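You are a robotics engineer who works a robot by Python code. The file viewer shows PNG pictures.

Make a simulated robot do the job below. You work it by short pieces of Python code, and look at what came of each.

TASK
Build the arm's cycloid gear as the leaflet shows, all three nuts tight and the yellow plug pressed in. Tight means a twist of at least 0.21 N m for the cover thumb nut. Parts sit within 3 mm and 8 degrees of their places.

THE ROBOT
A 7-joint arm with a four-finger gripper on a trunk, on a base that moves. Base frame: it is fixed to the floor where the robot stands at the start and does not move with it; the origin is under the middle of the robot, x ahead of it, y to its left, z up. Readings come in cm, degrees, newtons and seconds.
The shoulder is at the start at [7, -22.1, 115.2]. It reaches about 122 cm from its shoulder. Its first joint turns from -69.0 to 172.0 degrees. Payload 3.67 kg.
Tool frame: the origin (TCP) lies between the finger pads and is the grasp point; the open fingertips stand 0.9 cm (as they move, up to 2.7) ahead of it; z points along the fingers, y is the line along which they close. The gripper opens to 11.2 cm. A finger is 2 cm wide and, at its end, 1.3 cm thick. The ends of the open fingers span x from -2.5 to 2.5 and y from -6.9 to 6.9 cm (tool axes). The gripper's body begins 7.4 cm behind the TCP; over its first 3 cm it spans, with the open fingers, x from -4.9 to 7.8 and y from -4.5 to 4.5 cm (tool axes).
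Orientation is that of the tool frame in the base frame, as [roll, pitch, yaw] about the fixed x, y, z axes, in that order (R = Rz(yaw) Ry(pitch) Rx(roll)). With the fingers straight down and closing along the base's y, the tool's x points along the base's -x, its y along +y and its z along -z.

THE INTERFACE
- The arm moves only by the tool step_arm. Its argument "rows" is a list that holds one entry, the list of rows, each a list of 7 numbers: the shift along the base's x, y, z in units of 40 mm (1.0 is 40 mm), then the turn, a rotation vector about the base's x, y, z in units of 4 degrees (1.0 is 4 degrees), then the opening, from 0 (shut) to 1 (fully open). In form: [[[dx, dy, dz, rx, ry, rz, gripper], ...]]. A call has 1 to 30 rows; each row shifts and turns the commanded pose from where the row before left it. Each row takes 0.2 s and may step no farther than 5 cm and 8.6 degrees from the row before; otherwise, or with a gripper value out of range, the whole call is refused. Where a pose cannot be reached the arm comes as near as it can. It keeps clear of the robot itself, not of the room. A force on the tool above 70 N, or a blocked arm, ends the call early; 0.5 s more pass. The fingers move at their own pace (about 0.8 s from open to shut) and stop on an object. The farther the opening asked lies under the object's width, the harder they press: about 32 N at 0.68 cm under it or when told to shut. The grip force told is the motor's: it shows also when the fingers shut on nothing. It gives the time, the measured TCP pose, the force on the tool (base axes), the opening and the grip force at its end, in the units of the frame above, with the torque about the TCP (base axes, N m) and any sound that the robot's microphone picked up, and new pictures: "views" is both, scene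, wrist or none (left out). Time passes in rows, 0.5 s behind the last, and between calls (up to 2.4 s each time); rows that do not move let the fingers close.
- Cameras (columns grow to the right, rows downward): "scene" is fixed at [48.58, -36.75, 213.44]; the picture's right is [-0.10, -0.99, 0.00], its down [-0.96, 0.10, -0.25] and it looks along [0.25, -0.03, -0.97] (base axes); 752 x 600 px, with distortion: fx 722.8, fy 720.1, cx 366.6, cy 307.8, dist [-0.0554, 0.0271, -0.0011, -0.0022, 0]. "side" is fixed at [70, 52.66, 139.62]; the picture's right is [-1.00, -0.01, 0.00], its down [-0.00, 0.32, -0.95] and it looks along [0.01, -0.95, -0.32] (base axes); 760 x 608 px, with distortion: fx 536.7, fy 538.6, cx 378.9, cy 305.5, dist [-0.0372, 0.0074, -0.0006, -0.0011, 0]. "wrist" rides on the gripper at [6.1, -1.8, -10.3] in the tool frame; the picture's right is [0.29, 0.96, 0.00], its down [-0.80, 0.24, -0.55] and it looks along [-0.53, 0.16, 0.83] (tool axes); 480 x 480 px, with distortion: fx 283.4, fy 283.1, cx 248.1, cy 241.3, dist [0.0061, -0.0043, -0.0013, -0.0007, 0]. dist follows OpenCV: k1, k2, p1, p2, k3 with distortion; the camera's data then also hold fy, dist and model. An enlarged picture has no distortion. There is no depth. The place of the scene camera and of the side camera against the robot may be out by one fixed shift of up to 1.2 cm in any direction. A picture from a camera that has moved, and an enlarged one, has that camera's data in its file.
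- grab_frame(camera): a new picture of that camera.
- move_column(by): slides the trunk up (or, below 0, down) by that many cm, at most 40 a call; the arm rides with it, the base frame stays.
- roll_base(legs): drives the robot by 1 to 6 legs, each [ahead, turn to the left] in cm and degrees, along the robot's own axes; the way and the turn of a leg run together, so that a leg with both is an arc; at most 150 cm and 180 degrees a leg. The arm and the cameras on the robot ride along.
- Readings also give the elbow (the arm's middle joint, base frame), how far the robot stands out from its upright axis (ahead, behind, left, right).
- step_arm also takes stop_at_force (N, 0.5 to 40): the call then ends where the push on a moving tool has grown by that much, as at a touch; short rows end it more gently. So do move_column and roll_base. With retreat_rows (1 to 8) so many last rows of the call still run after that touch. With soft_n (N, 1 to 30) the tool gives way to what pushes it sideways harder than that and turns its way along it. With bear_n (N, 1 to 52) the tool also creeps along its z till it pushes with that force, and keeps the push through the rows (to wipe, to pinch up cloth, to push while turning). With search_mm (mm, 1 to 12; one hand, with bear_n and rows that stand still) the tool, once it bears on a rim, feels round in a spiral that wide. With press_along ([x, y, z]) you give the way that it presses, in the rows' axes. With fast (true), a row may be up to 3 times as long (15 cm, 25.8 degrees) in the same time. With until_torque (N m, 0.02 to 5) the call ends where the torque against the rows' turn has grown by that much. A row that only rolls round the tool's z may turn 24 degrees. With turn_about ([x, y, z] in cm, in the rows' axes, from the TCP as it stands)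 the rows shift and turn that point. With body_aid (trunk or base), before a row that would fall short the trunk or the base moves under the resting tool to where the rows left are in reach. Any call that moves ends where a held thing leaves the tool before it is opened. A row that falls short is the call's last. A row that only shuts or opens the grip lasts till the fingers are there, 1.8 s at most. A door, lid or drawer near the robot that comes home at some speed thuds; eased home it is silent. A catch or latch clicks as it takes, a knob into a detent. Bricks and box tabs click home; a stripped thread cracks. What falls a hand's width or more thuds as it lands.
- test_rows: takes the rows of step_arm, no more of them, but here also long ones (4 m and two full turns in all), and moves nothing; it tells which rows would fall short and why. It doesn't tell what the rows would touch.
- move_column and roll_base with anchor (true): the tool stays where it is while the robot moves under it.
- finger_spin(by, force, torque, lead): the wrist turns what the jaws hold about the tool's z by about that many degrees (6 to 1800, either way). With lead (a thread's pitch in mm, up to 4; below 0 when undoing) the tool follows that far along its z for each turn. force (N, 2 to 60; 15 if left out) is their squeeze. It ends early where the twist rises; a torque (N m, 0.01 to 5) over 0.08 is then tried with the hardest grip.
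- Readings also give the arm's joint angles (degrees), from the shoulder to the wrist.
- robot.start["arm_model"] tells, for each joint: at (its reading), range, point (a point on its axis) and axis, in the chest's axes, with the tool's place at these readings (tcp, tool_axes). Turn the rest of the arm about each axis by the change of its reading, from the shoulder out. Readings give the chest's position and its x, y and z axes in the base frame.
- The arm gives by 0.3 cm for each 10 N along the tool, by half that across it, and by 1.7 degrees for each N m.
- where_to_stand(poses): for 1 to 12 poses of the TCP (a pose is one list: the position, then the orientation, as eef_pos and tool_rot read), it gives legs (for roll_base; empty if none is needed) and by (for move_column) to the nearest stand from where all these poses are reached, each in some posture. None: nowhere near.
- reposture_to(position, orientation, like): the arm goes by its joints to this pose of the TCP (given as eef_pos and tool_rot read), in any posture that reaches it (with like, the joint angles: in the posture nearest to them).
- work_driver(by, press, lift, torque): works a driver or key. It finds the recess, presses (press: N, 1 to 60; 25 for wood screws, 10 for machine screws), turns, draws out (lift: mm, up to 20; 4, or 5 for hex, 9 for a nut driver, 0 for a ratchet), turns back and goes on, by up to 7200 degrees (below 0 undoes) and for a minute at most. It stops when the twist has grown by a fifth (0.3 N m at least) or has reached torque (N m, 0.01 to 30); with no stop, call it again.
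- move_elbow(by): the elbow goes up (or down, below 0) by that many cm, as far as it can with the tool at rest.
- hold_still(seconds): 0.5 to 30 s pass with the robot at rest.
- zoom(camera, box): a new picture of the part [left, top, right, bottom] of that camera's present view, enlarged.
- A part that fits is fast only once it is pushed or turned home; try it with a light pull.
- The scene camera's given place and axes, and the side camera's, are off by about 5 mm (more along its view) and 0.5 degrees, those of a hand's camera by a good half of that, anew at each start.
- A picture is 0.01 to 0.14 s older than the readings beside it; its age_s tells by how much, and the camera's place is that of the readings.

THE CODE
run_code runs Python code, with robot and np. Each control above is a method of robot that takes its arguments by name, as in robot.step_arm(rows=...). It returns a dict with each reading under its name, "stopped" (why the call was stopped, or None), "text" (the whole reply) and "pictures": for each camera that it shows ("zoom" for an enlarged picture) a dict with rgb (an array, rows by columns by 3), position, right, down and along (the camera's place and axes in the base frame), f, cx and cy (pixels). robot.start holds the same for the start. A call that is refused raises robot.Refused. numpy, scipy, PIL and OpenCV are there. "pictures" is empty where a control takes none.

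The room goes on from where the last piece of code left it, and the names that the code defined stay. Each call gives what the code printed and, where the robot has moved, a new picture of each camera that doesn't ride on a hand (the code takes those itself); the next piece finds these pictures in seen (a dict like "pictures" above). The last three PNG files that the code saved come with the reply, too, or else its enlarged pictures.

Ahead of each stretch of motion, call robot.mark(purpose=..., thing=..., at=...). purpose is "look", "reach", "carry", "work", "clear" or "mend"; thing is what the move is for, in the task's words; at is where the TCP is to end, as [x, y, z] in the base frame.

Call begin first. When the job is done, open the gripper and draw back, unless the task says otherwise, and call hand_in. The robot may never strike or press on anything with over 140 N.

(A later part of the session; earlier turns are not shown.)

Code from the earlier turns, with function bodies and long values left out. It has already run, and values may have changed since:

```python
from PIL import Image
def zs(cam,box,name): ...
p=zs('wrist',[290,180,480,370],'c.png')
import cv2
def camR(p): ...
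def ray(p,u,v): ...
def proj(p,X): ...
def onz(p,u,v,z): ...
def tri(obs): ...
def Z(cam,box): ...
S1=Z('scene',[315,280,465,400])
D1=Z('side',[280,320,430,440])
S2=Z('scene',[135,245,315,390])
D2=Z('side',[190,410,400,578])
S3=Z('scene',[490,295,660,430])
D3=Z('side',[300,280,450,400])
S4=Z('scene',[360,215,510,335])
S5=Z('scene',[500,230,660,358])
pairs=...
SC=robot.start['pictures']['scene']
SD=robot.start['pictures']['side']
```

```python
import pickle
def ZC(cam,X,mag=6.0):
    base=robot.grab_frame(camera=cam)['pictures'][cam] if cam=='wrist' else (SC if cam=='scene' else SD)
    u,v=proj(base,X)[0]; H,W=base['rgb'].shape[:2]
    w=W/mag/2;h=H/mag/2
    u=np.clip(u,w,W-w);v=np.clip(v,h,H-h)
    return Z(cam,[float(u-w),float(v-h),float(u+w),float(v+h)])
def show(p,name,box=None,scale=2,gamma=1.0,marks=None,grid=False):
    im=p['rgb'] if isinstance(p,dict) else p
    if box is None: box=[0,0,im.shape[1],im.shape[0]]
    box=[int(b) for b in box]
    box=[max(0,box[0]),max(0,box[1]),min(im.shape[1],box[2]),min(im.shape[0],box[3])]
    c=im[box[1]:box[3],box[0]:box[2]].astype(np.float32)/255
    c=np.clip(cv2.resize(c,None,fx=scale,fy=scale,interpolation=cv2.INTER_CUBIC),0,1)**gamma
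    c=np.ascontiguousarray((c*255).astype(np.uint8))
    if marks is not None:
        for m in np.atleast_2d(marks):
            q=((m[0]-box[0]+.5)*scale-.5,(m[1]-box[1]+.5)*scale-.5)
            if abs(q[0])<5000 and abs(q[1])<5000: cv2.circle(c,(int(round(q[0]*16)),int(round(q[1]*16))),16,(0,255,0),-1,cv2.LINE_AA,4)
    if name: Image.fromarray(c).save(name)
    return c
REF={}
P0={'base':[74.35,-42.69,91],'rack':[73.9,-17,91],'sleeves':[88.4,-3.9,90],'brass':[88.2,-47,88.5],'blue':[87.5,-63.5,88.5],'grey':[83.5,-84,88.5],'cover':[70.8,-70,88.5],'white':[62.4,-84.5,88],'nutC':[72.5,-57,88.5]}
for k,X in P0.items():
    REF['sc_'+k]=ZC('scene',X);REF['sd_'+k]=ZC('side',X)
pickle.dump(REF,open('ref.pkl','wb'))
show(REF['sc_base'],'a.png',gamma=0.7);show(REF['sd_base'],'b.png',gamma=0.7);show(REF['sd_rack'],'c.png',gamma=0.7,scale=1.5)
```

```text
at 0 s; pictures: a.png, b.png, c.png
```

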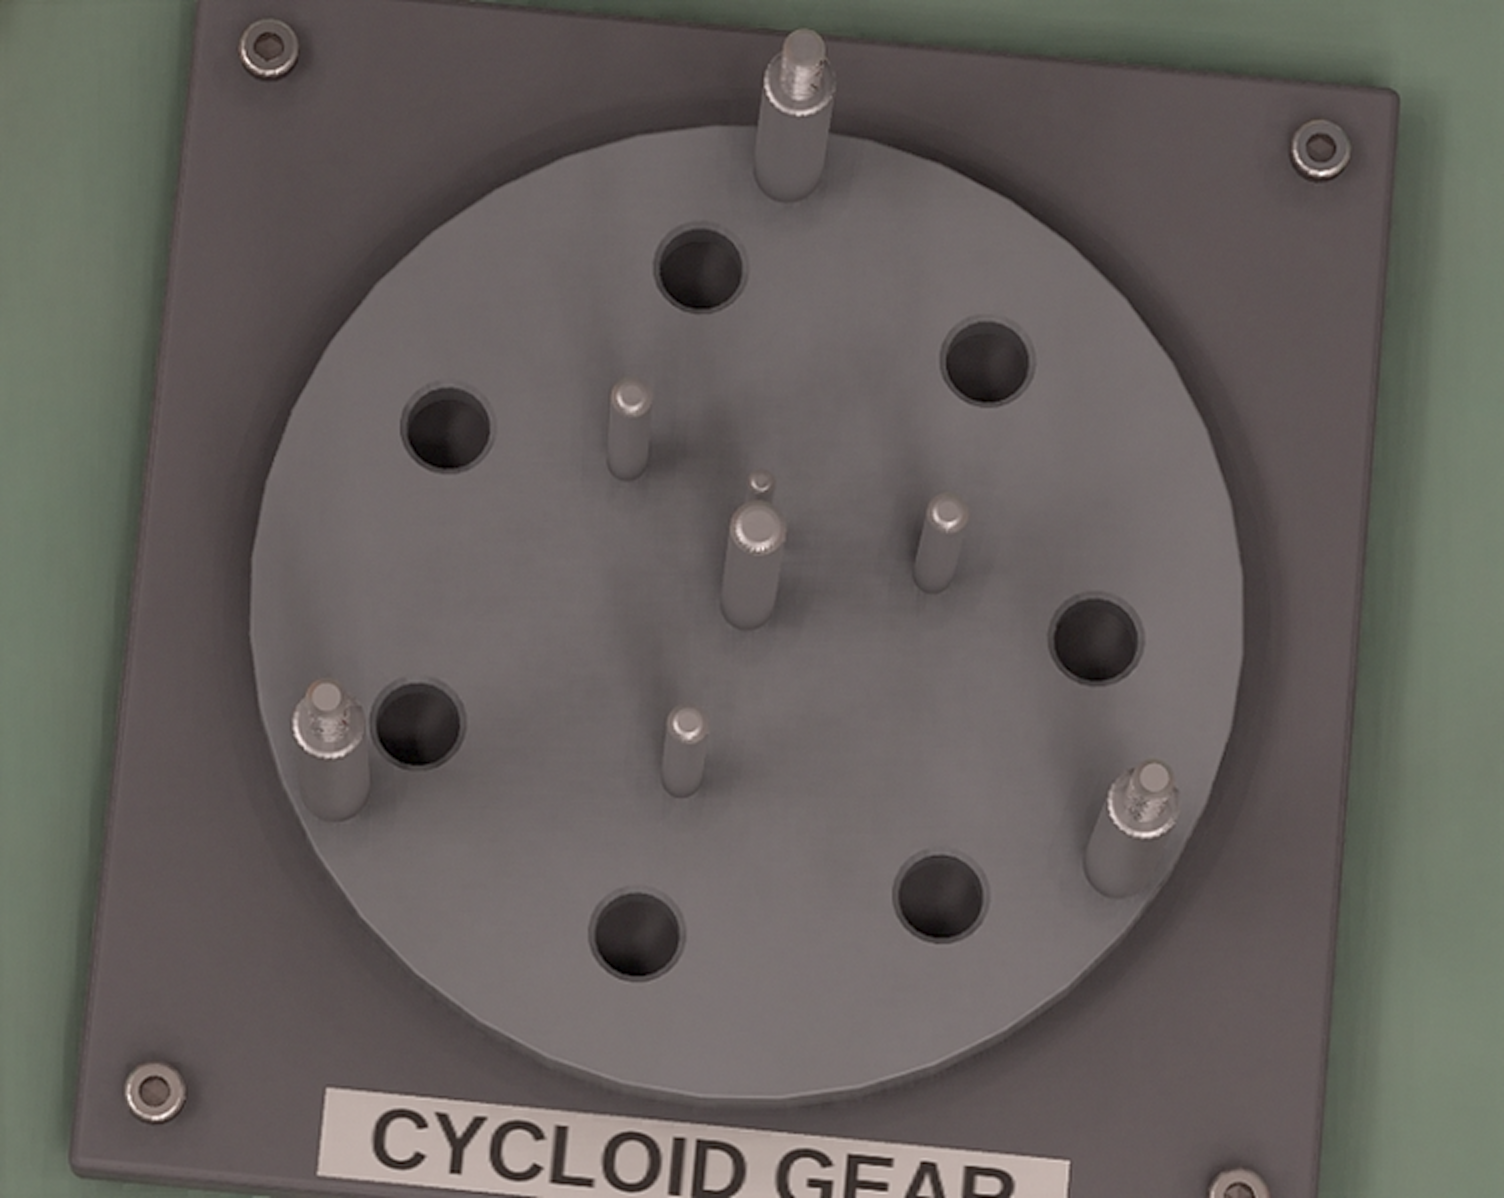

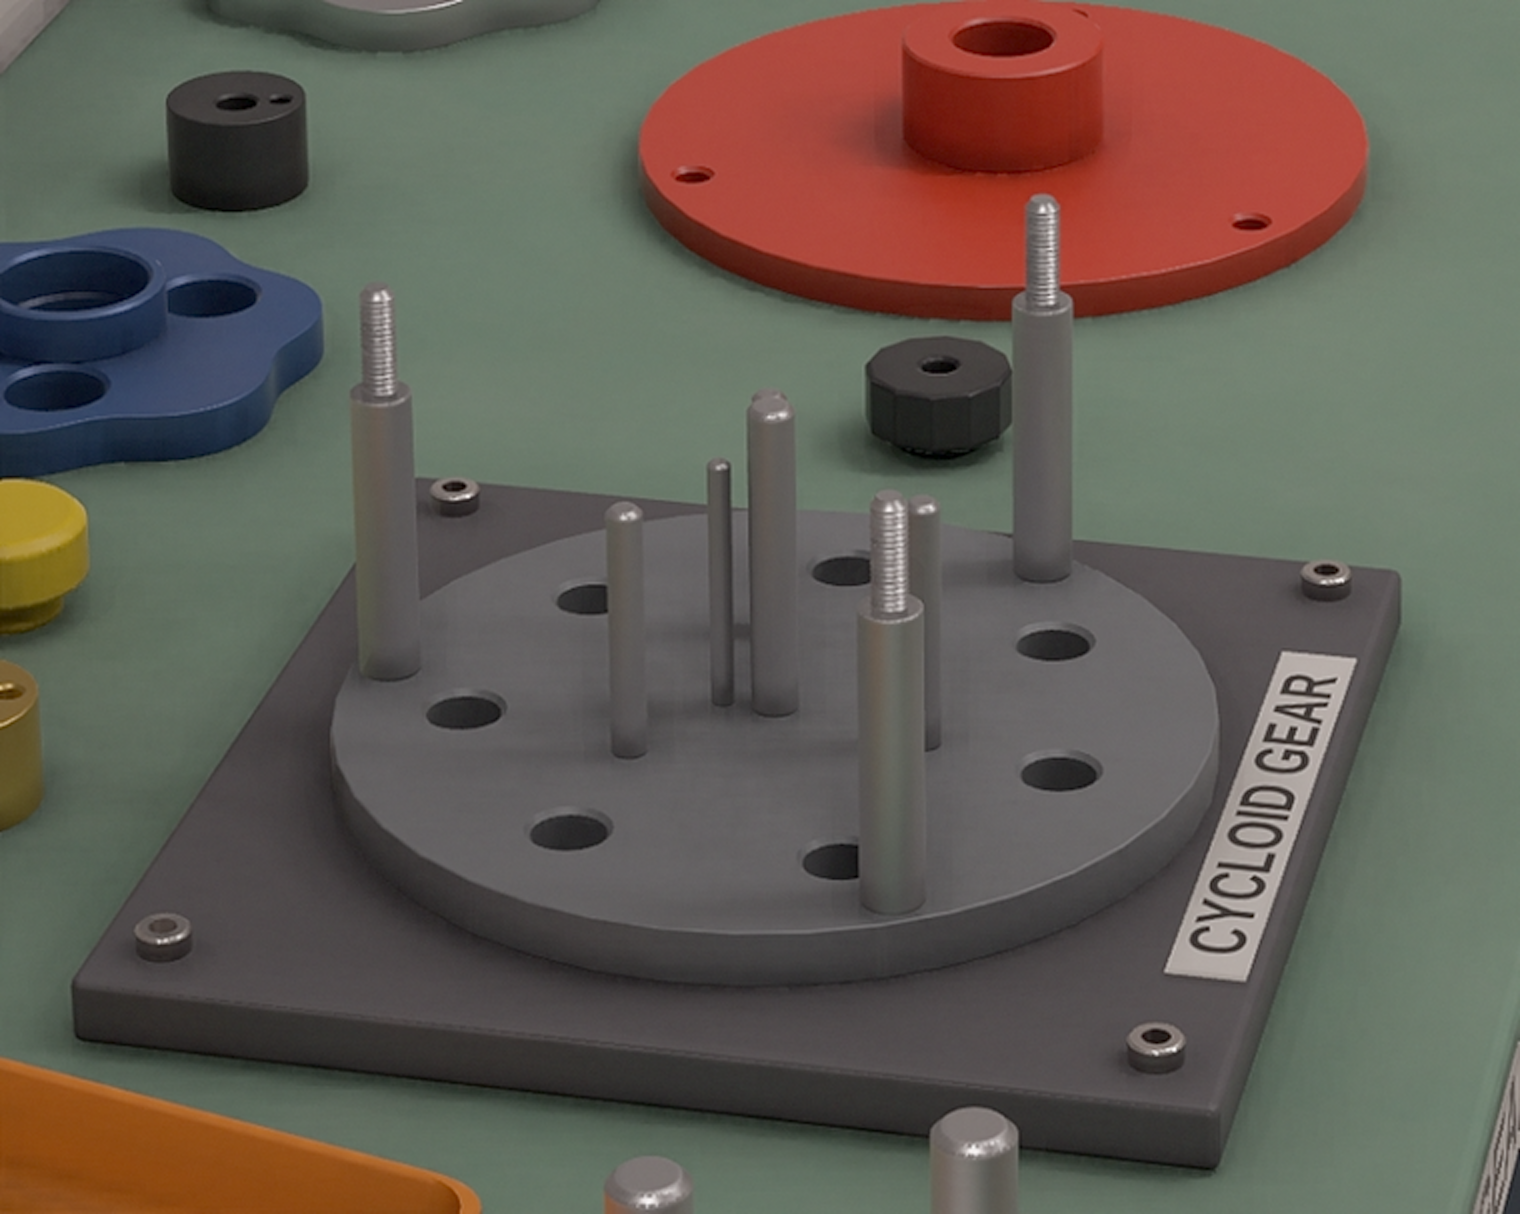

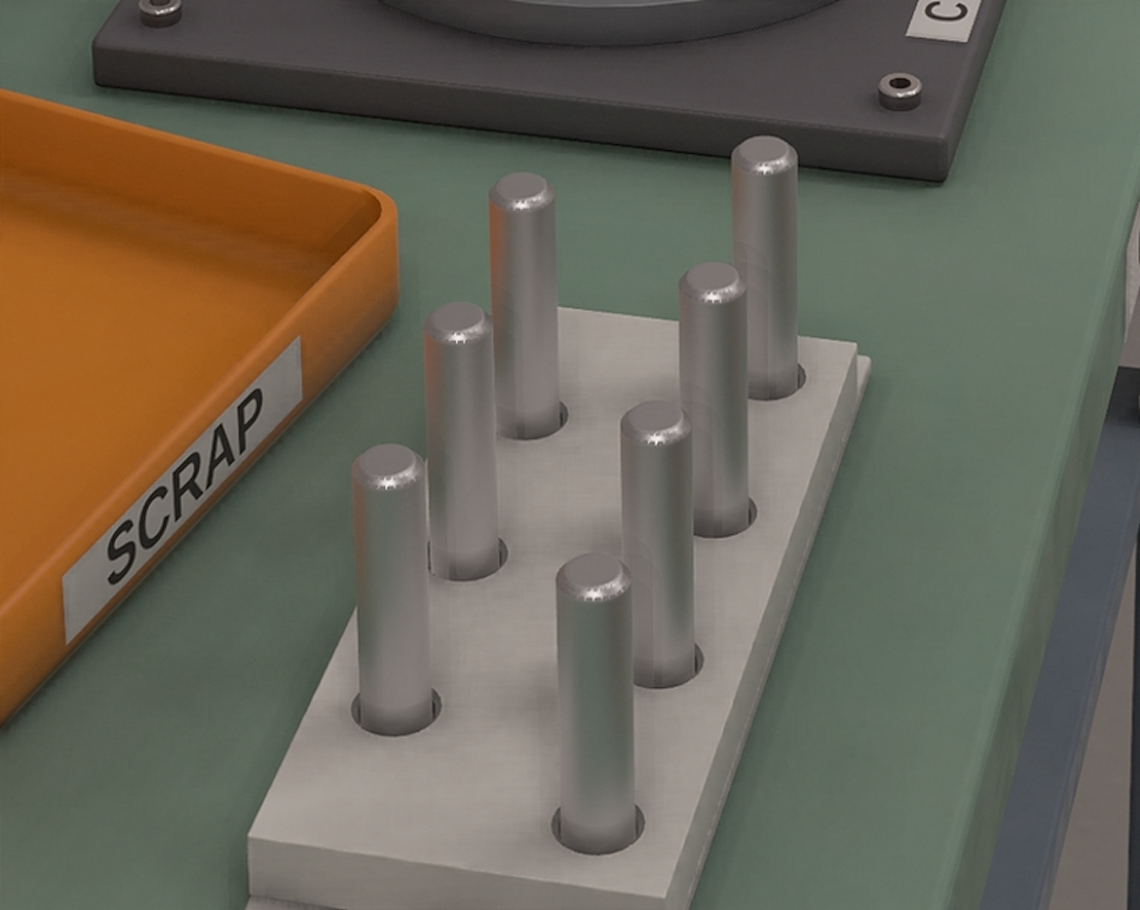

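```python
A=ZC('scene',[94.1,3,121]);B=ZC('side',[94.1,3,121]);Cc=ZC('side',[54.4,-49.2,138],4);Dd=ZC('side',[78,-75,121]);Ee=ZC('scene',[76,-88,121]);Ff=ZC('scene',[84,-46,121])
Image.fromarray(np.vstack([np.hstack([A['rgb'][:599,:752],B['rgb'][:599,:752]]),np.hstack([Ee['rgb'][:599,:752],Dd['rgb'][:599,:752]])])).save('a.png')
show(Cc,'b.png',gamma=.6,scale=1.5)
show(Ff,'c.png',scale=1)
print(Cc['f'],robot.start['eef_pos'],robot.start['tool_rot'])
WS=[ZC('wrist',[74.35,-42.69,90],4.5),ZC('wrist',[88.2,-52,88.5],4),robot.grab_frame(camera='wrist')['pictures']['wrist']]
print([ (w['position'],w['along']) for w in WS])
```

```text
2110.0 [54.43, -49.28, 120.11] [-179.9, -0.1, -179.9]
[(array([ 48.49, -51.07, 130.43]), array([ 0.531,  0.16 , -0.832])), (array([ 48.49, -51.07, 130.43]), array([ 0.531,  0.16 , -0.832])), (array([ 48.49, -51.07, 130.43]), array([ 0.531,  0.16 , -0.832]))]
at 0 s; pictures: a.png, b.png, c.png
```

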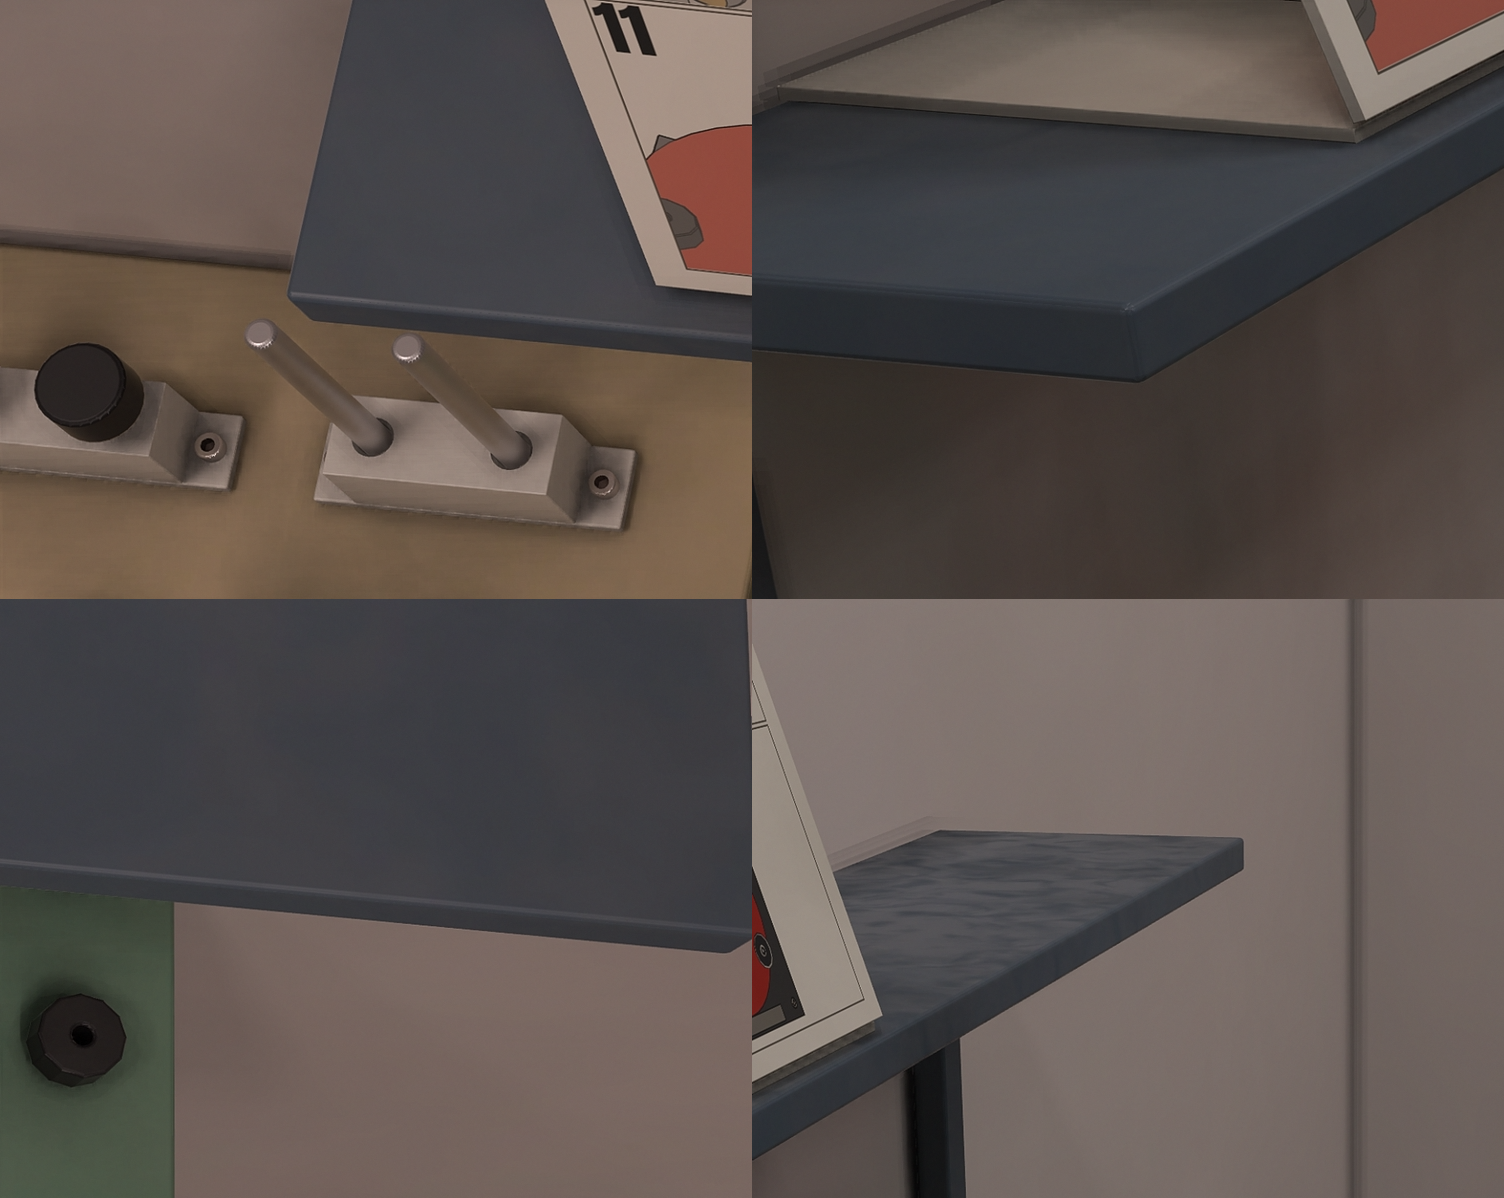

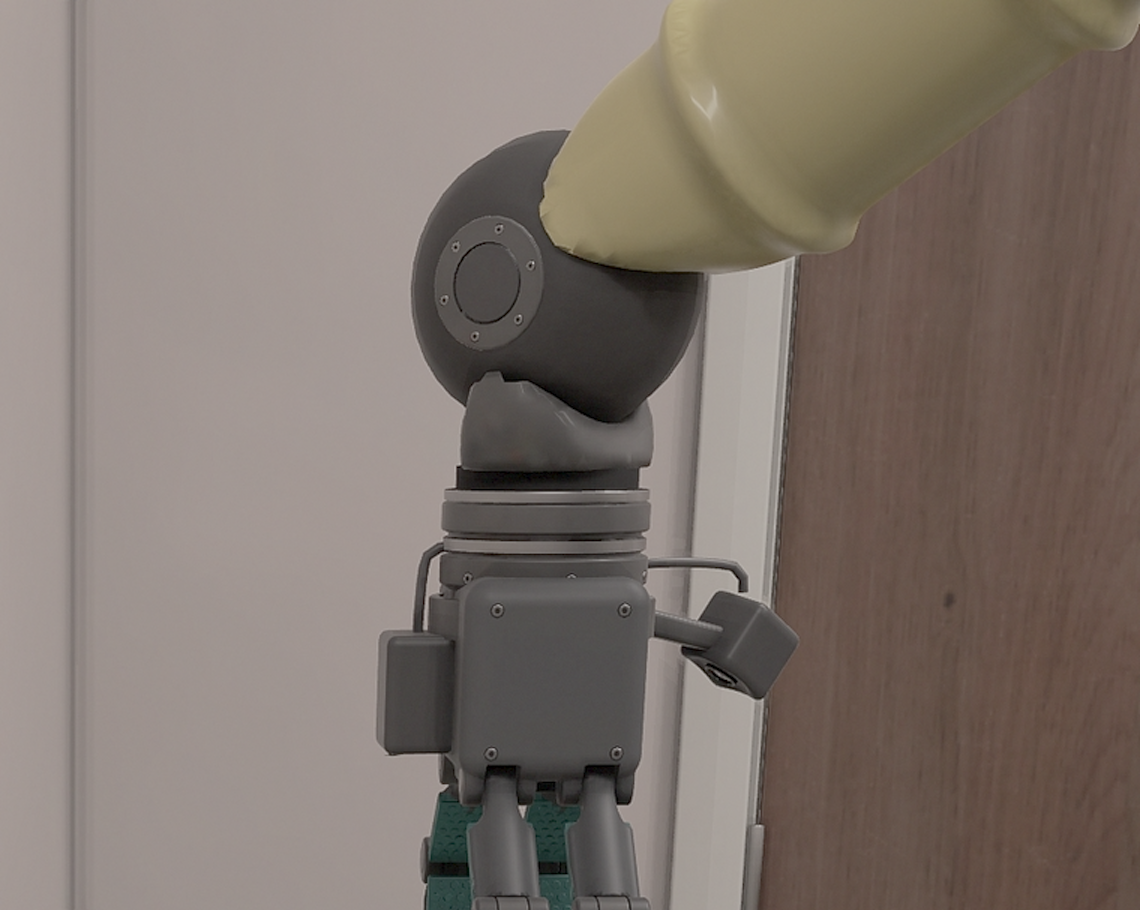

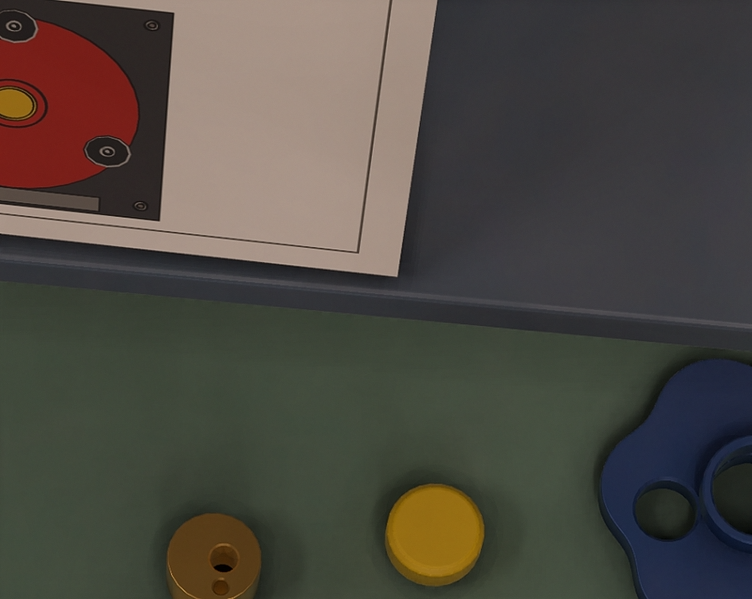

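```python
print(tri([(A,310,320),(B,391,381)]),tri([(Ee,730,354),(Dd,491,270)]),tri([(A,289,297),(B,380,307)]))
show(WS[0],'a.png',scale=2.5,gamma=.7);show(WS[1],'b.png',scale=2,gamma=.7)
Image.fromarray(np.hstack([show(REF['sc_rack'],None,scale=1.5,gamma=.7)])).save('c.png')
```

```text
(array([ 94.108,   3.255, 119.715]), array([0.08, 0.08])) (array([ 74.309, -92.513, 120.035]), array([0.22, 0.22])) (array([ 94.12 ,   3.197, 121.026]), array([0.07, 0.07]))
at 0 s; pictures: a.png, b.png, c.png
```

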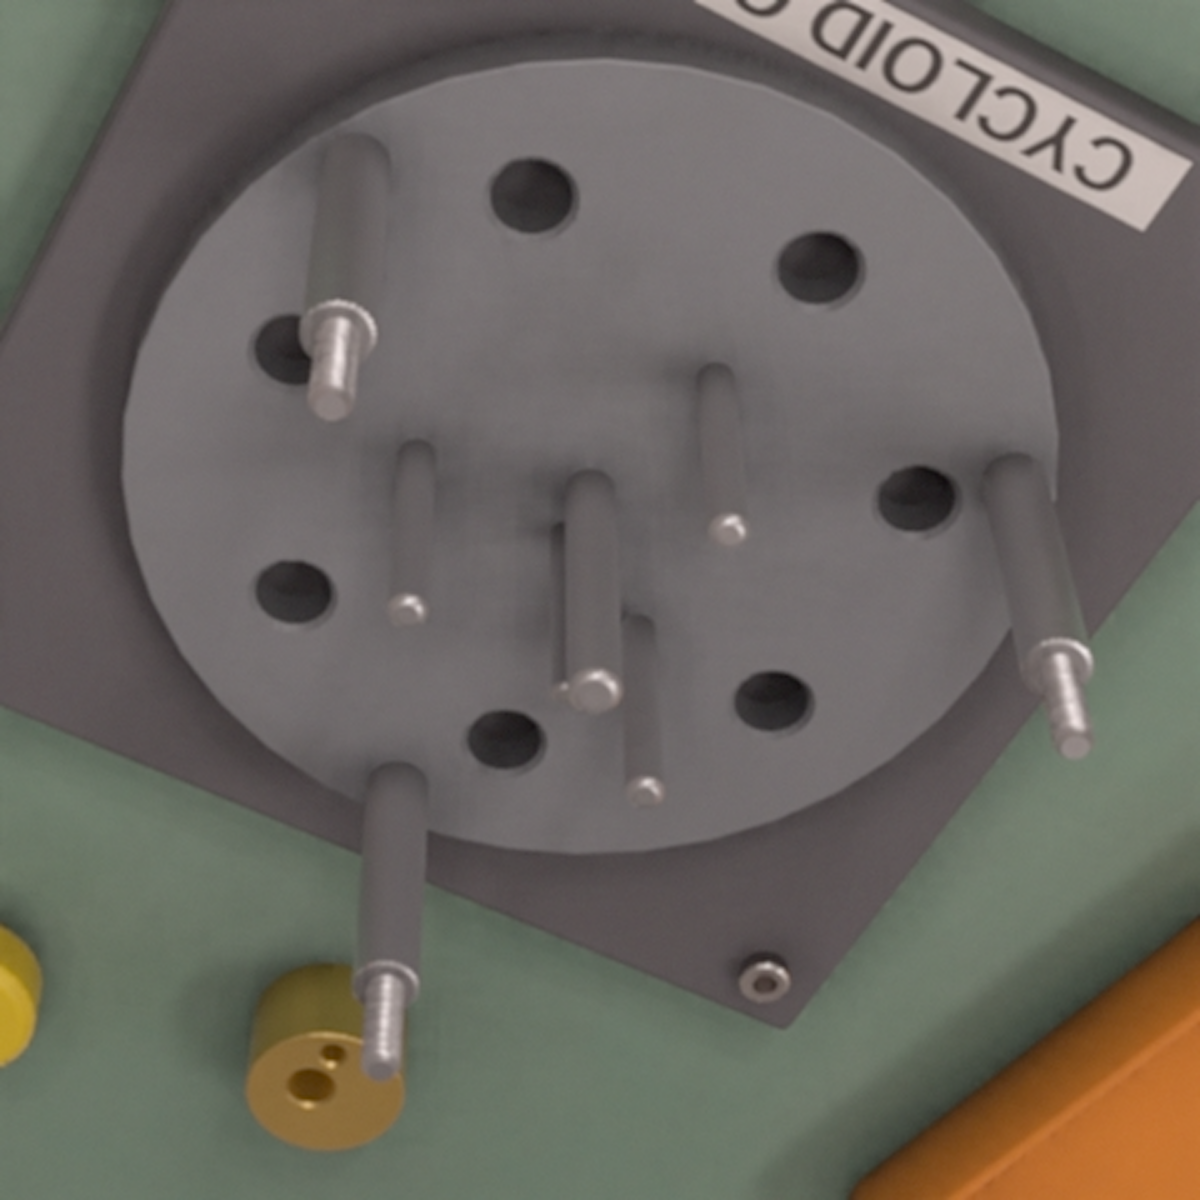

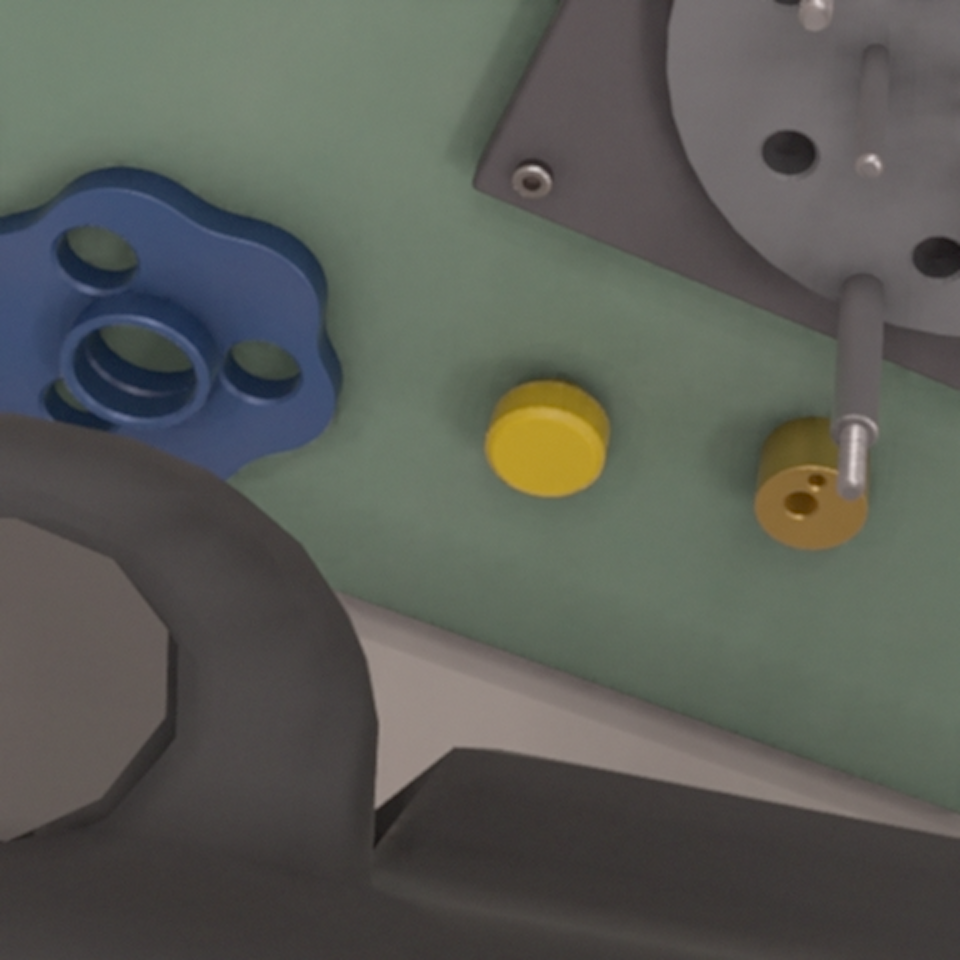

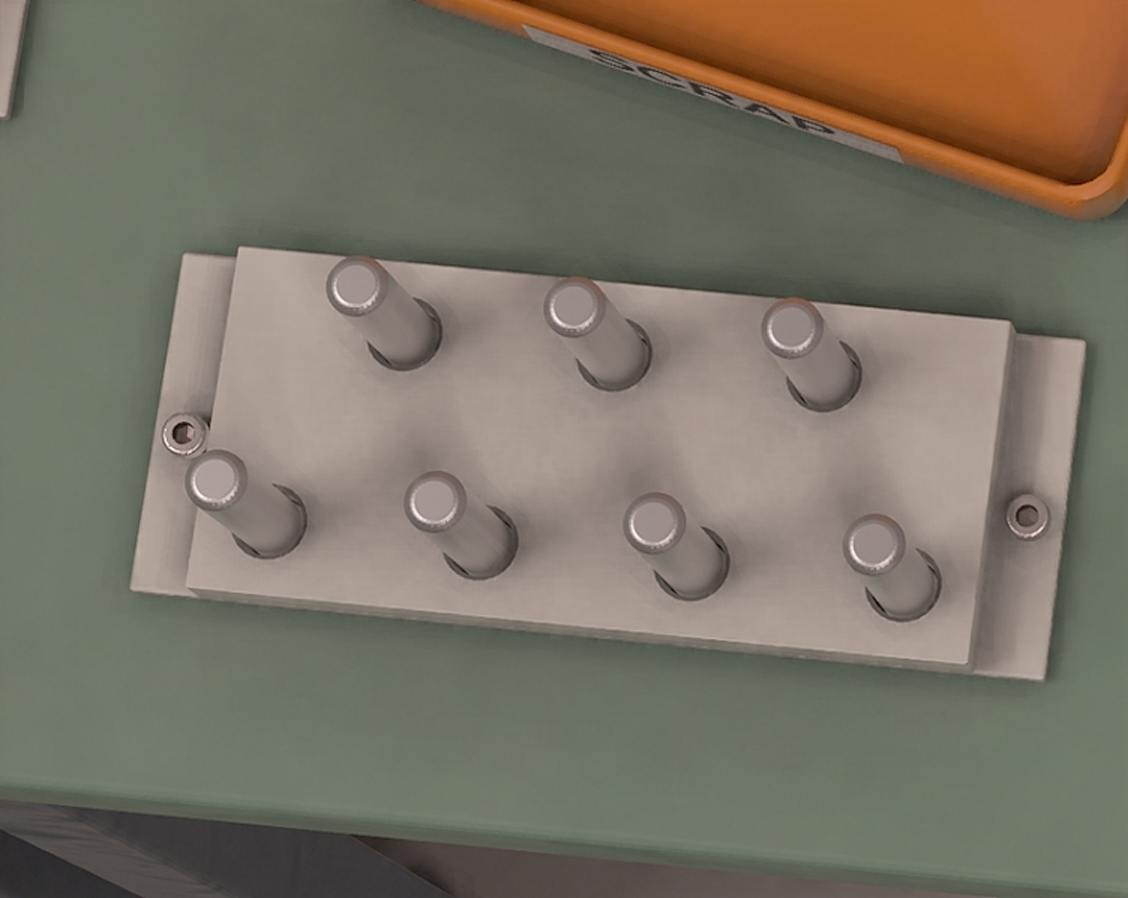

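```python
def duo(a,b,name,gamma=.6,scale=1):
    x=show(a,None,scale=scale,gamma=gamma);y=show(b,None,scale=scale,gamma=gamma);h=max(x.shape[0],y.shape[0])
    pad=lambda i:np.pad(i,((0,h-i.shape[0]),(0,0),(0,0)))
    o=np.hstack([pad(x),pad(y)])
    if name: Image.fromarray(o).save(name)
    return o
Image.fromarray(np.vstack([duo(REF['sc_sleeves'],REF['sd_sleeves'],None),duo(REF['sc_brass'],REF['sd_brass'],None)])).save('a.png')
Image.fromarray(np.vstack([duo(REF['sc_blue'],REF['sd_blue'],None),duo(REF['sc_grey'],REF['sd_grey'],None)])).save('b.png')
Image.fromarray(np.vstack([duo(REF['sc_cover'],REF['sd_cover'],None),duo(REF['sc_white'],REF['sd_white'],None)])).save('c.png')
print(REF['sc_blue']['rgb'].shape,REF['sd_blue']['rgb'].shape)
```

```text
(599, 752, 3) (607, 760, 3)
at 0 s; pictures: a.png, b.png, c.png
```

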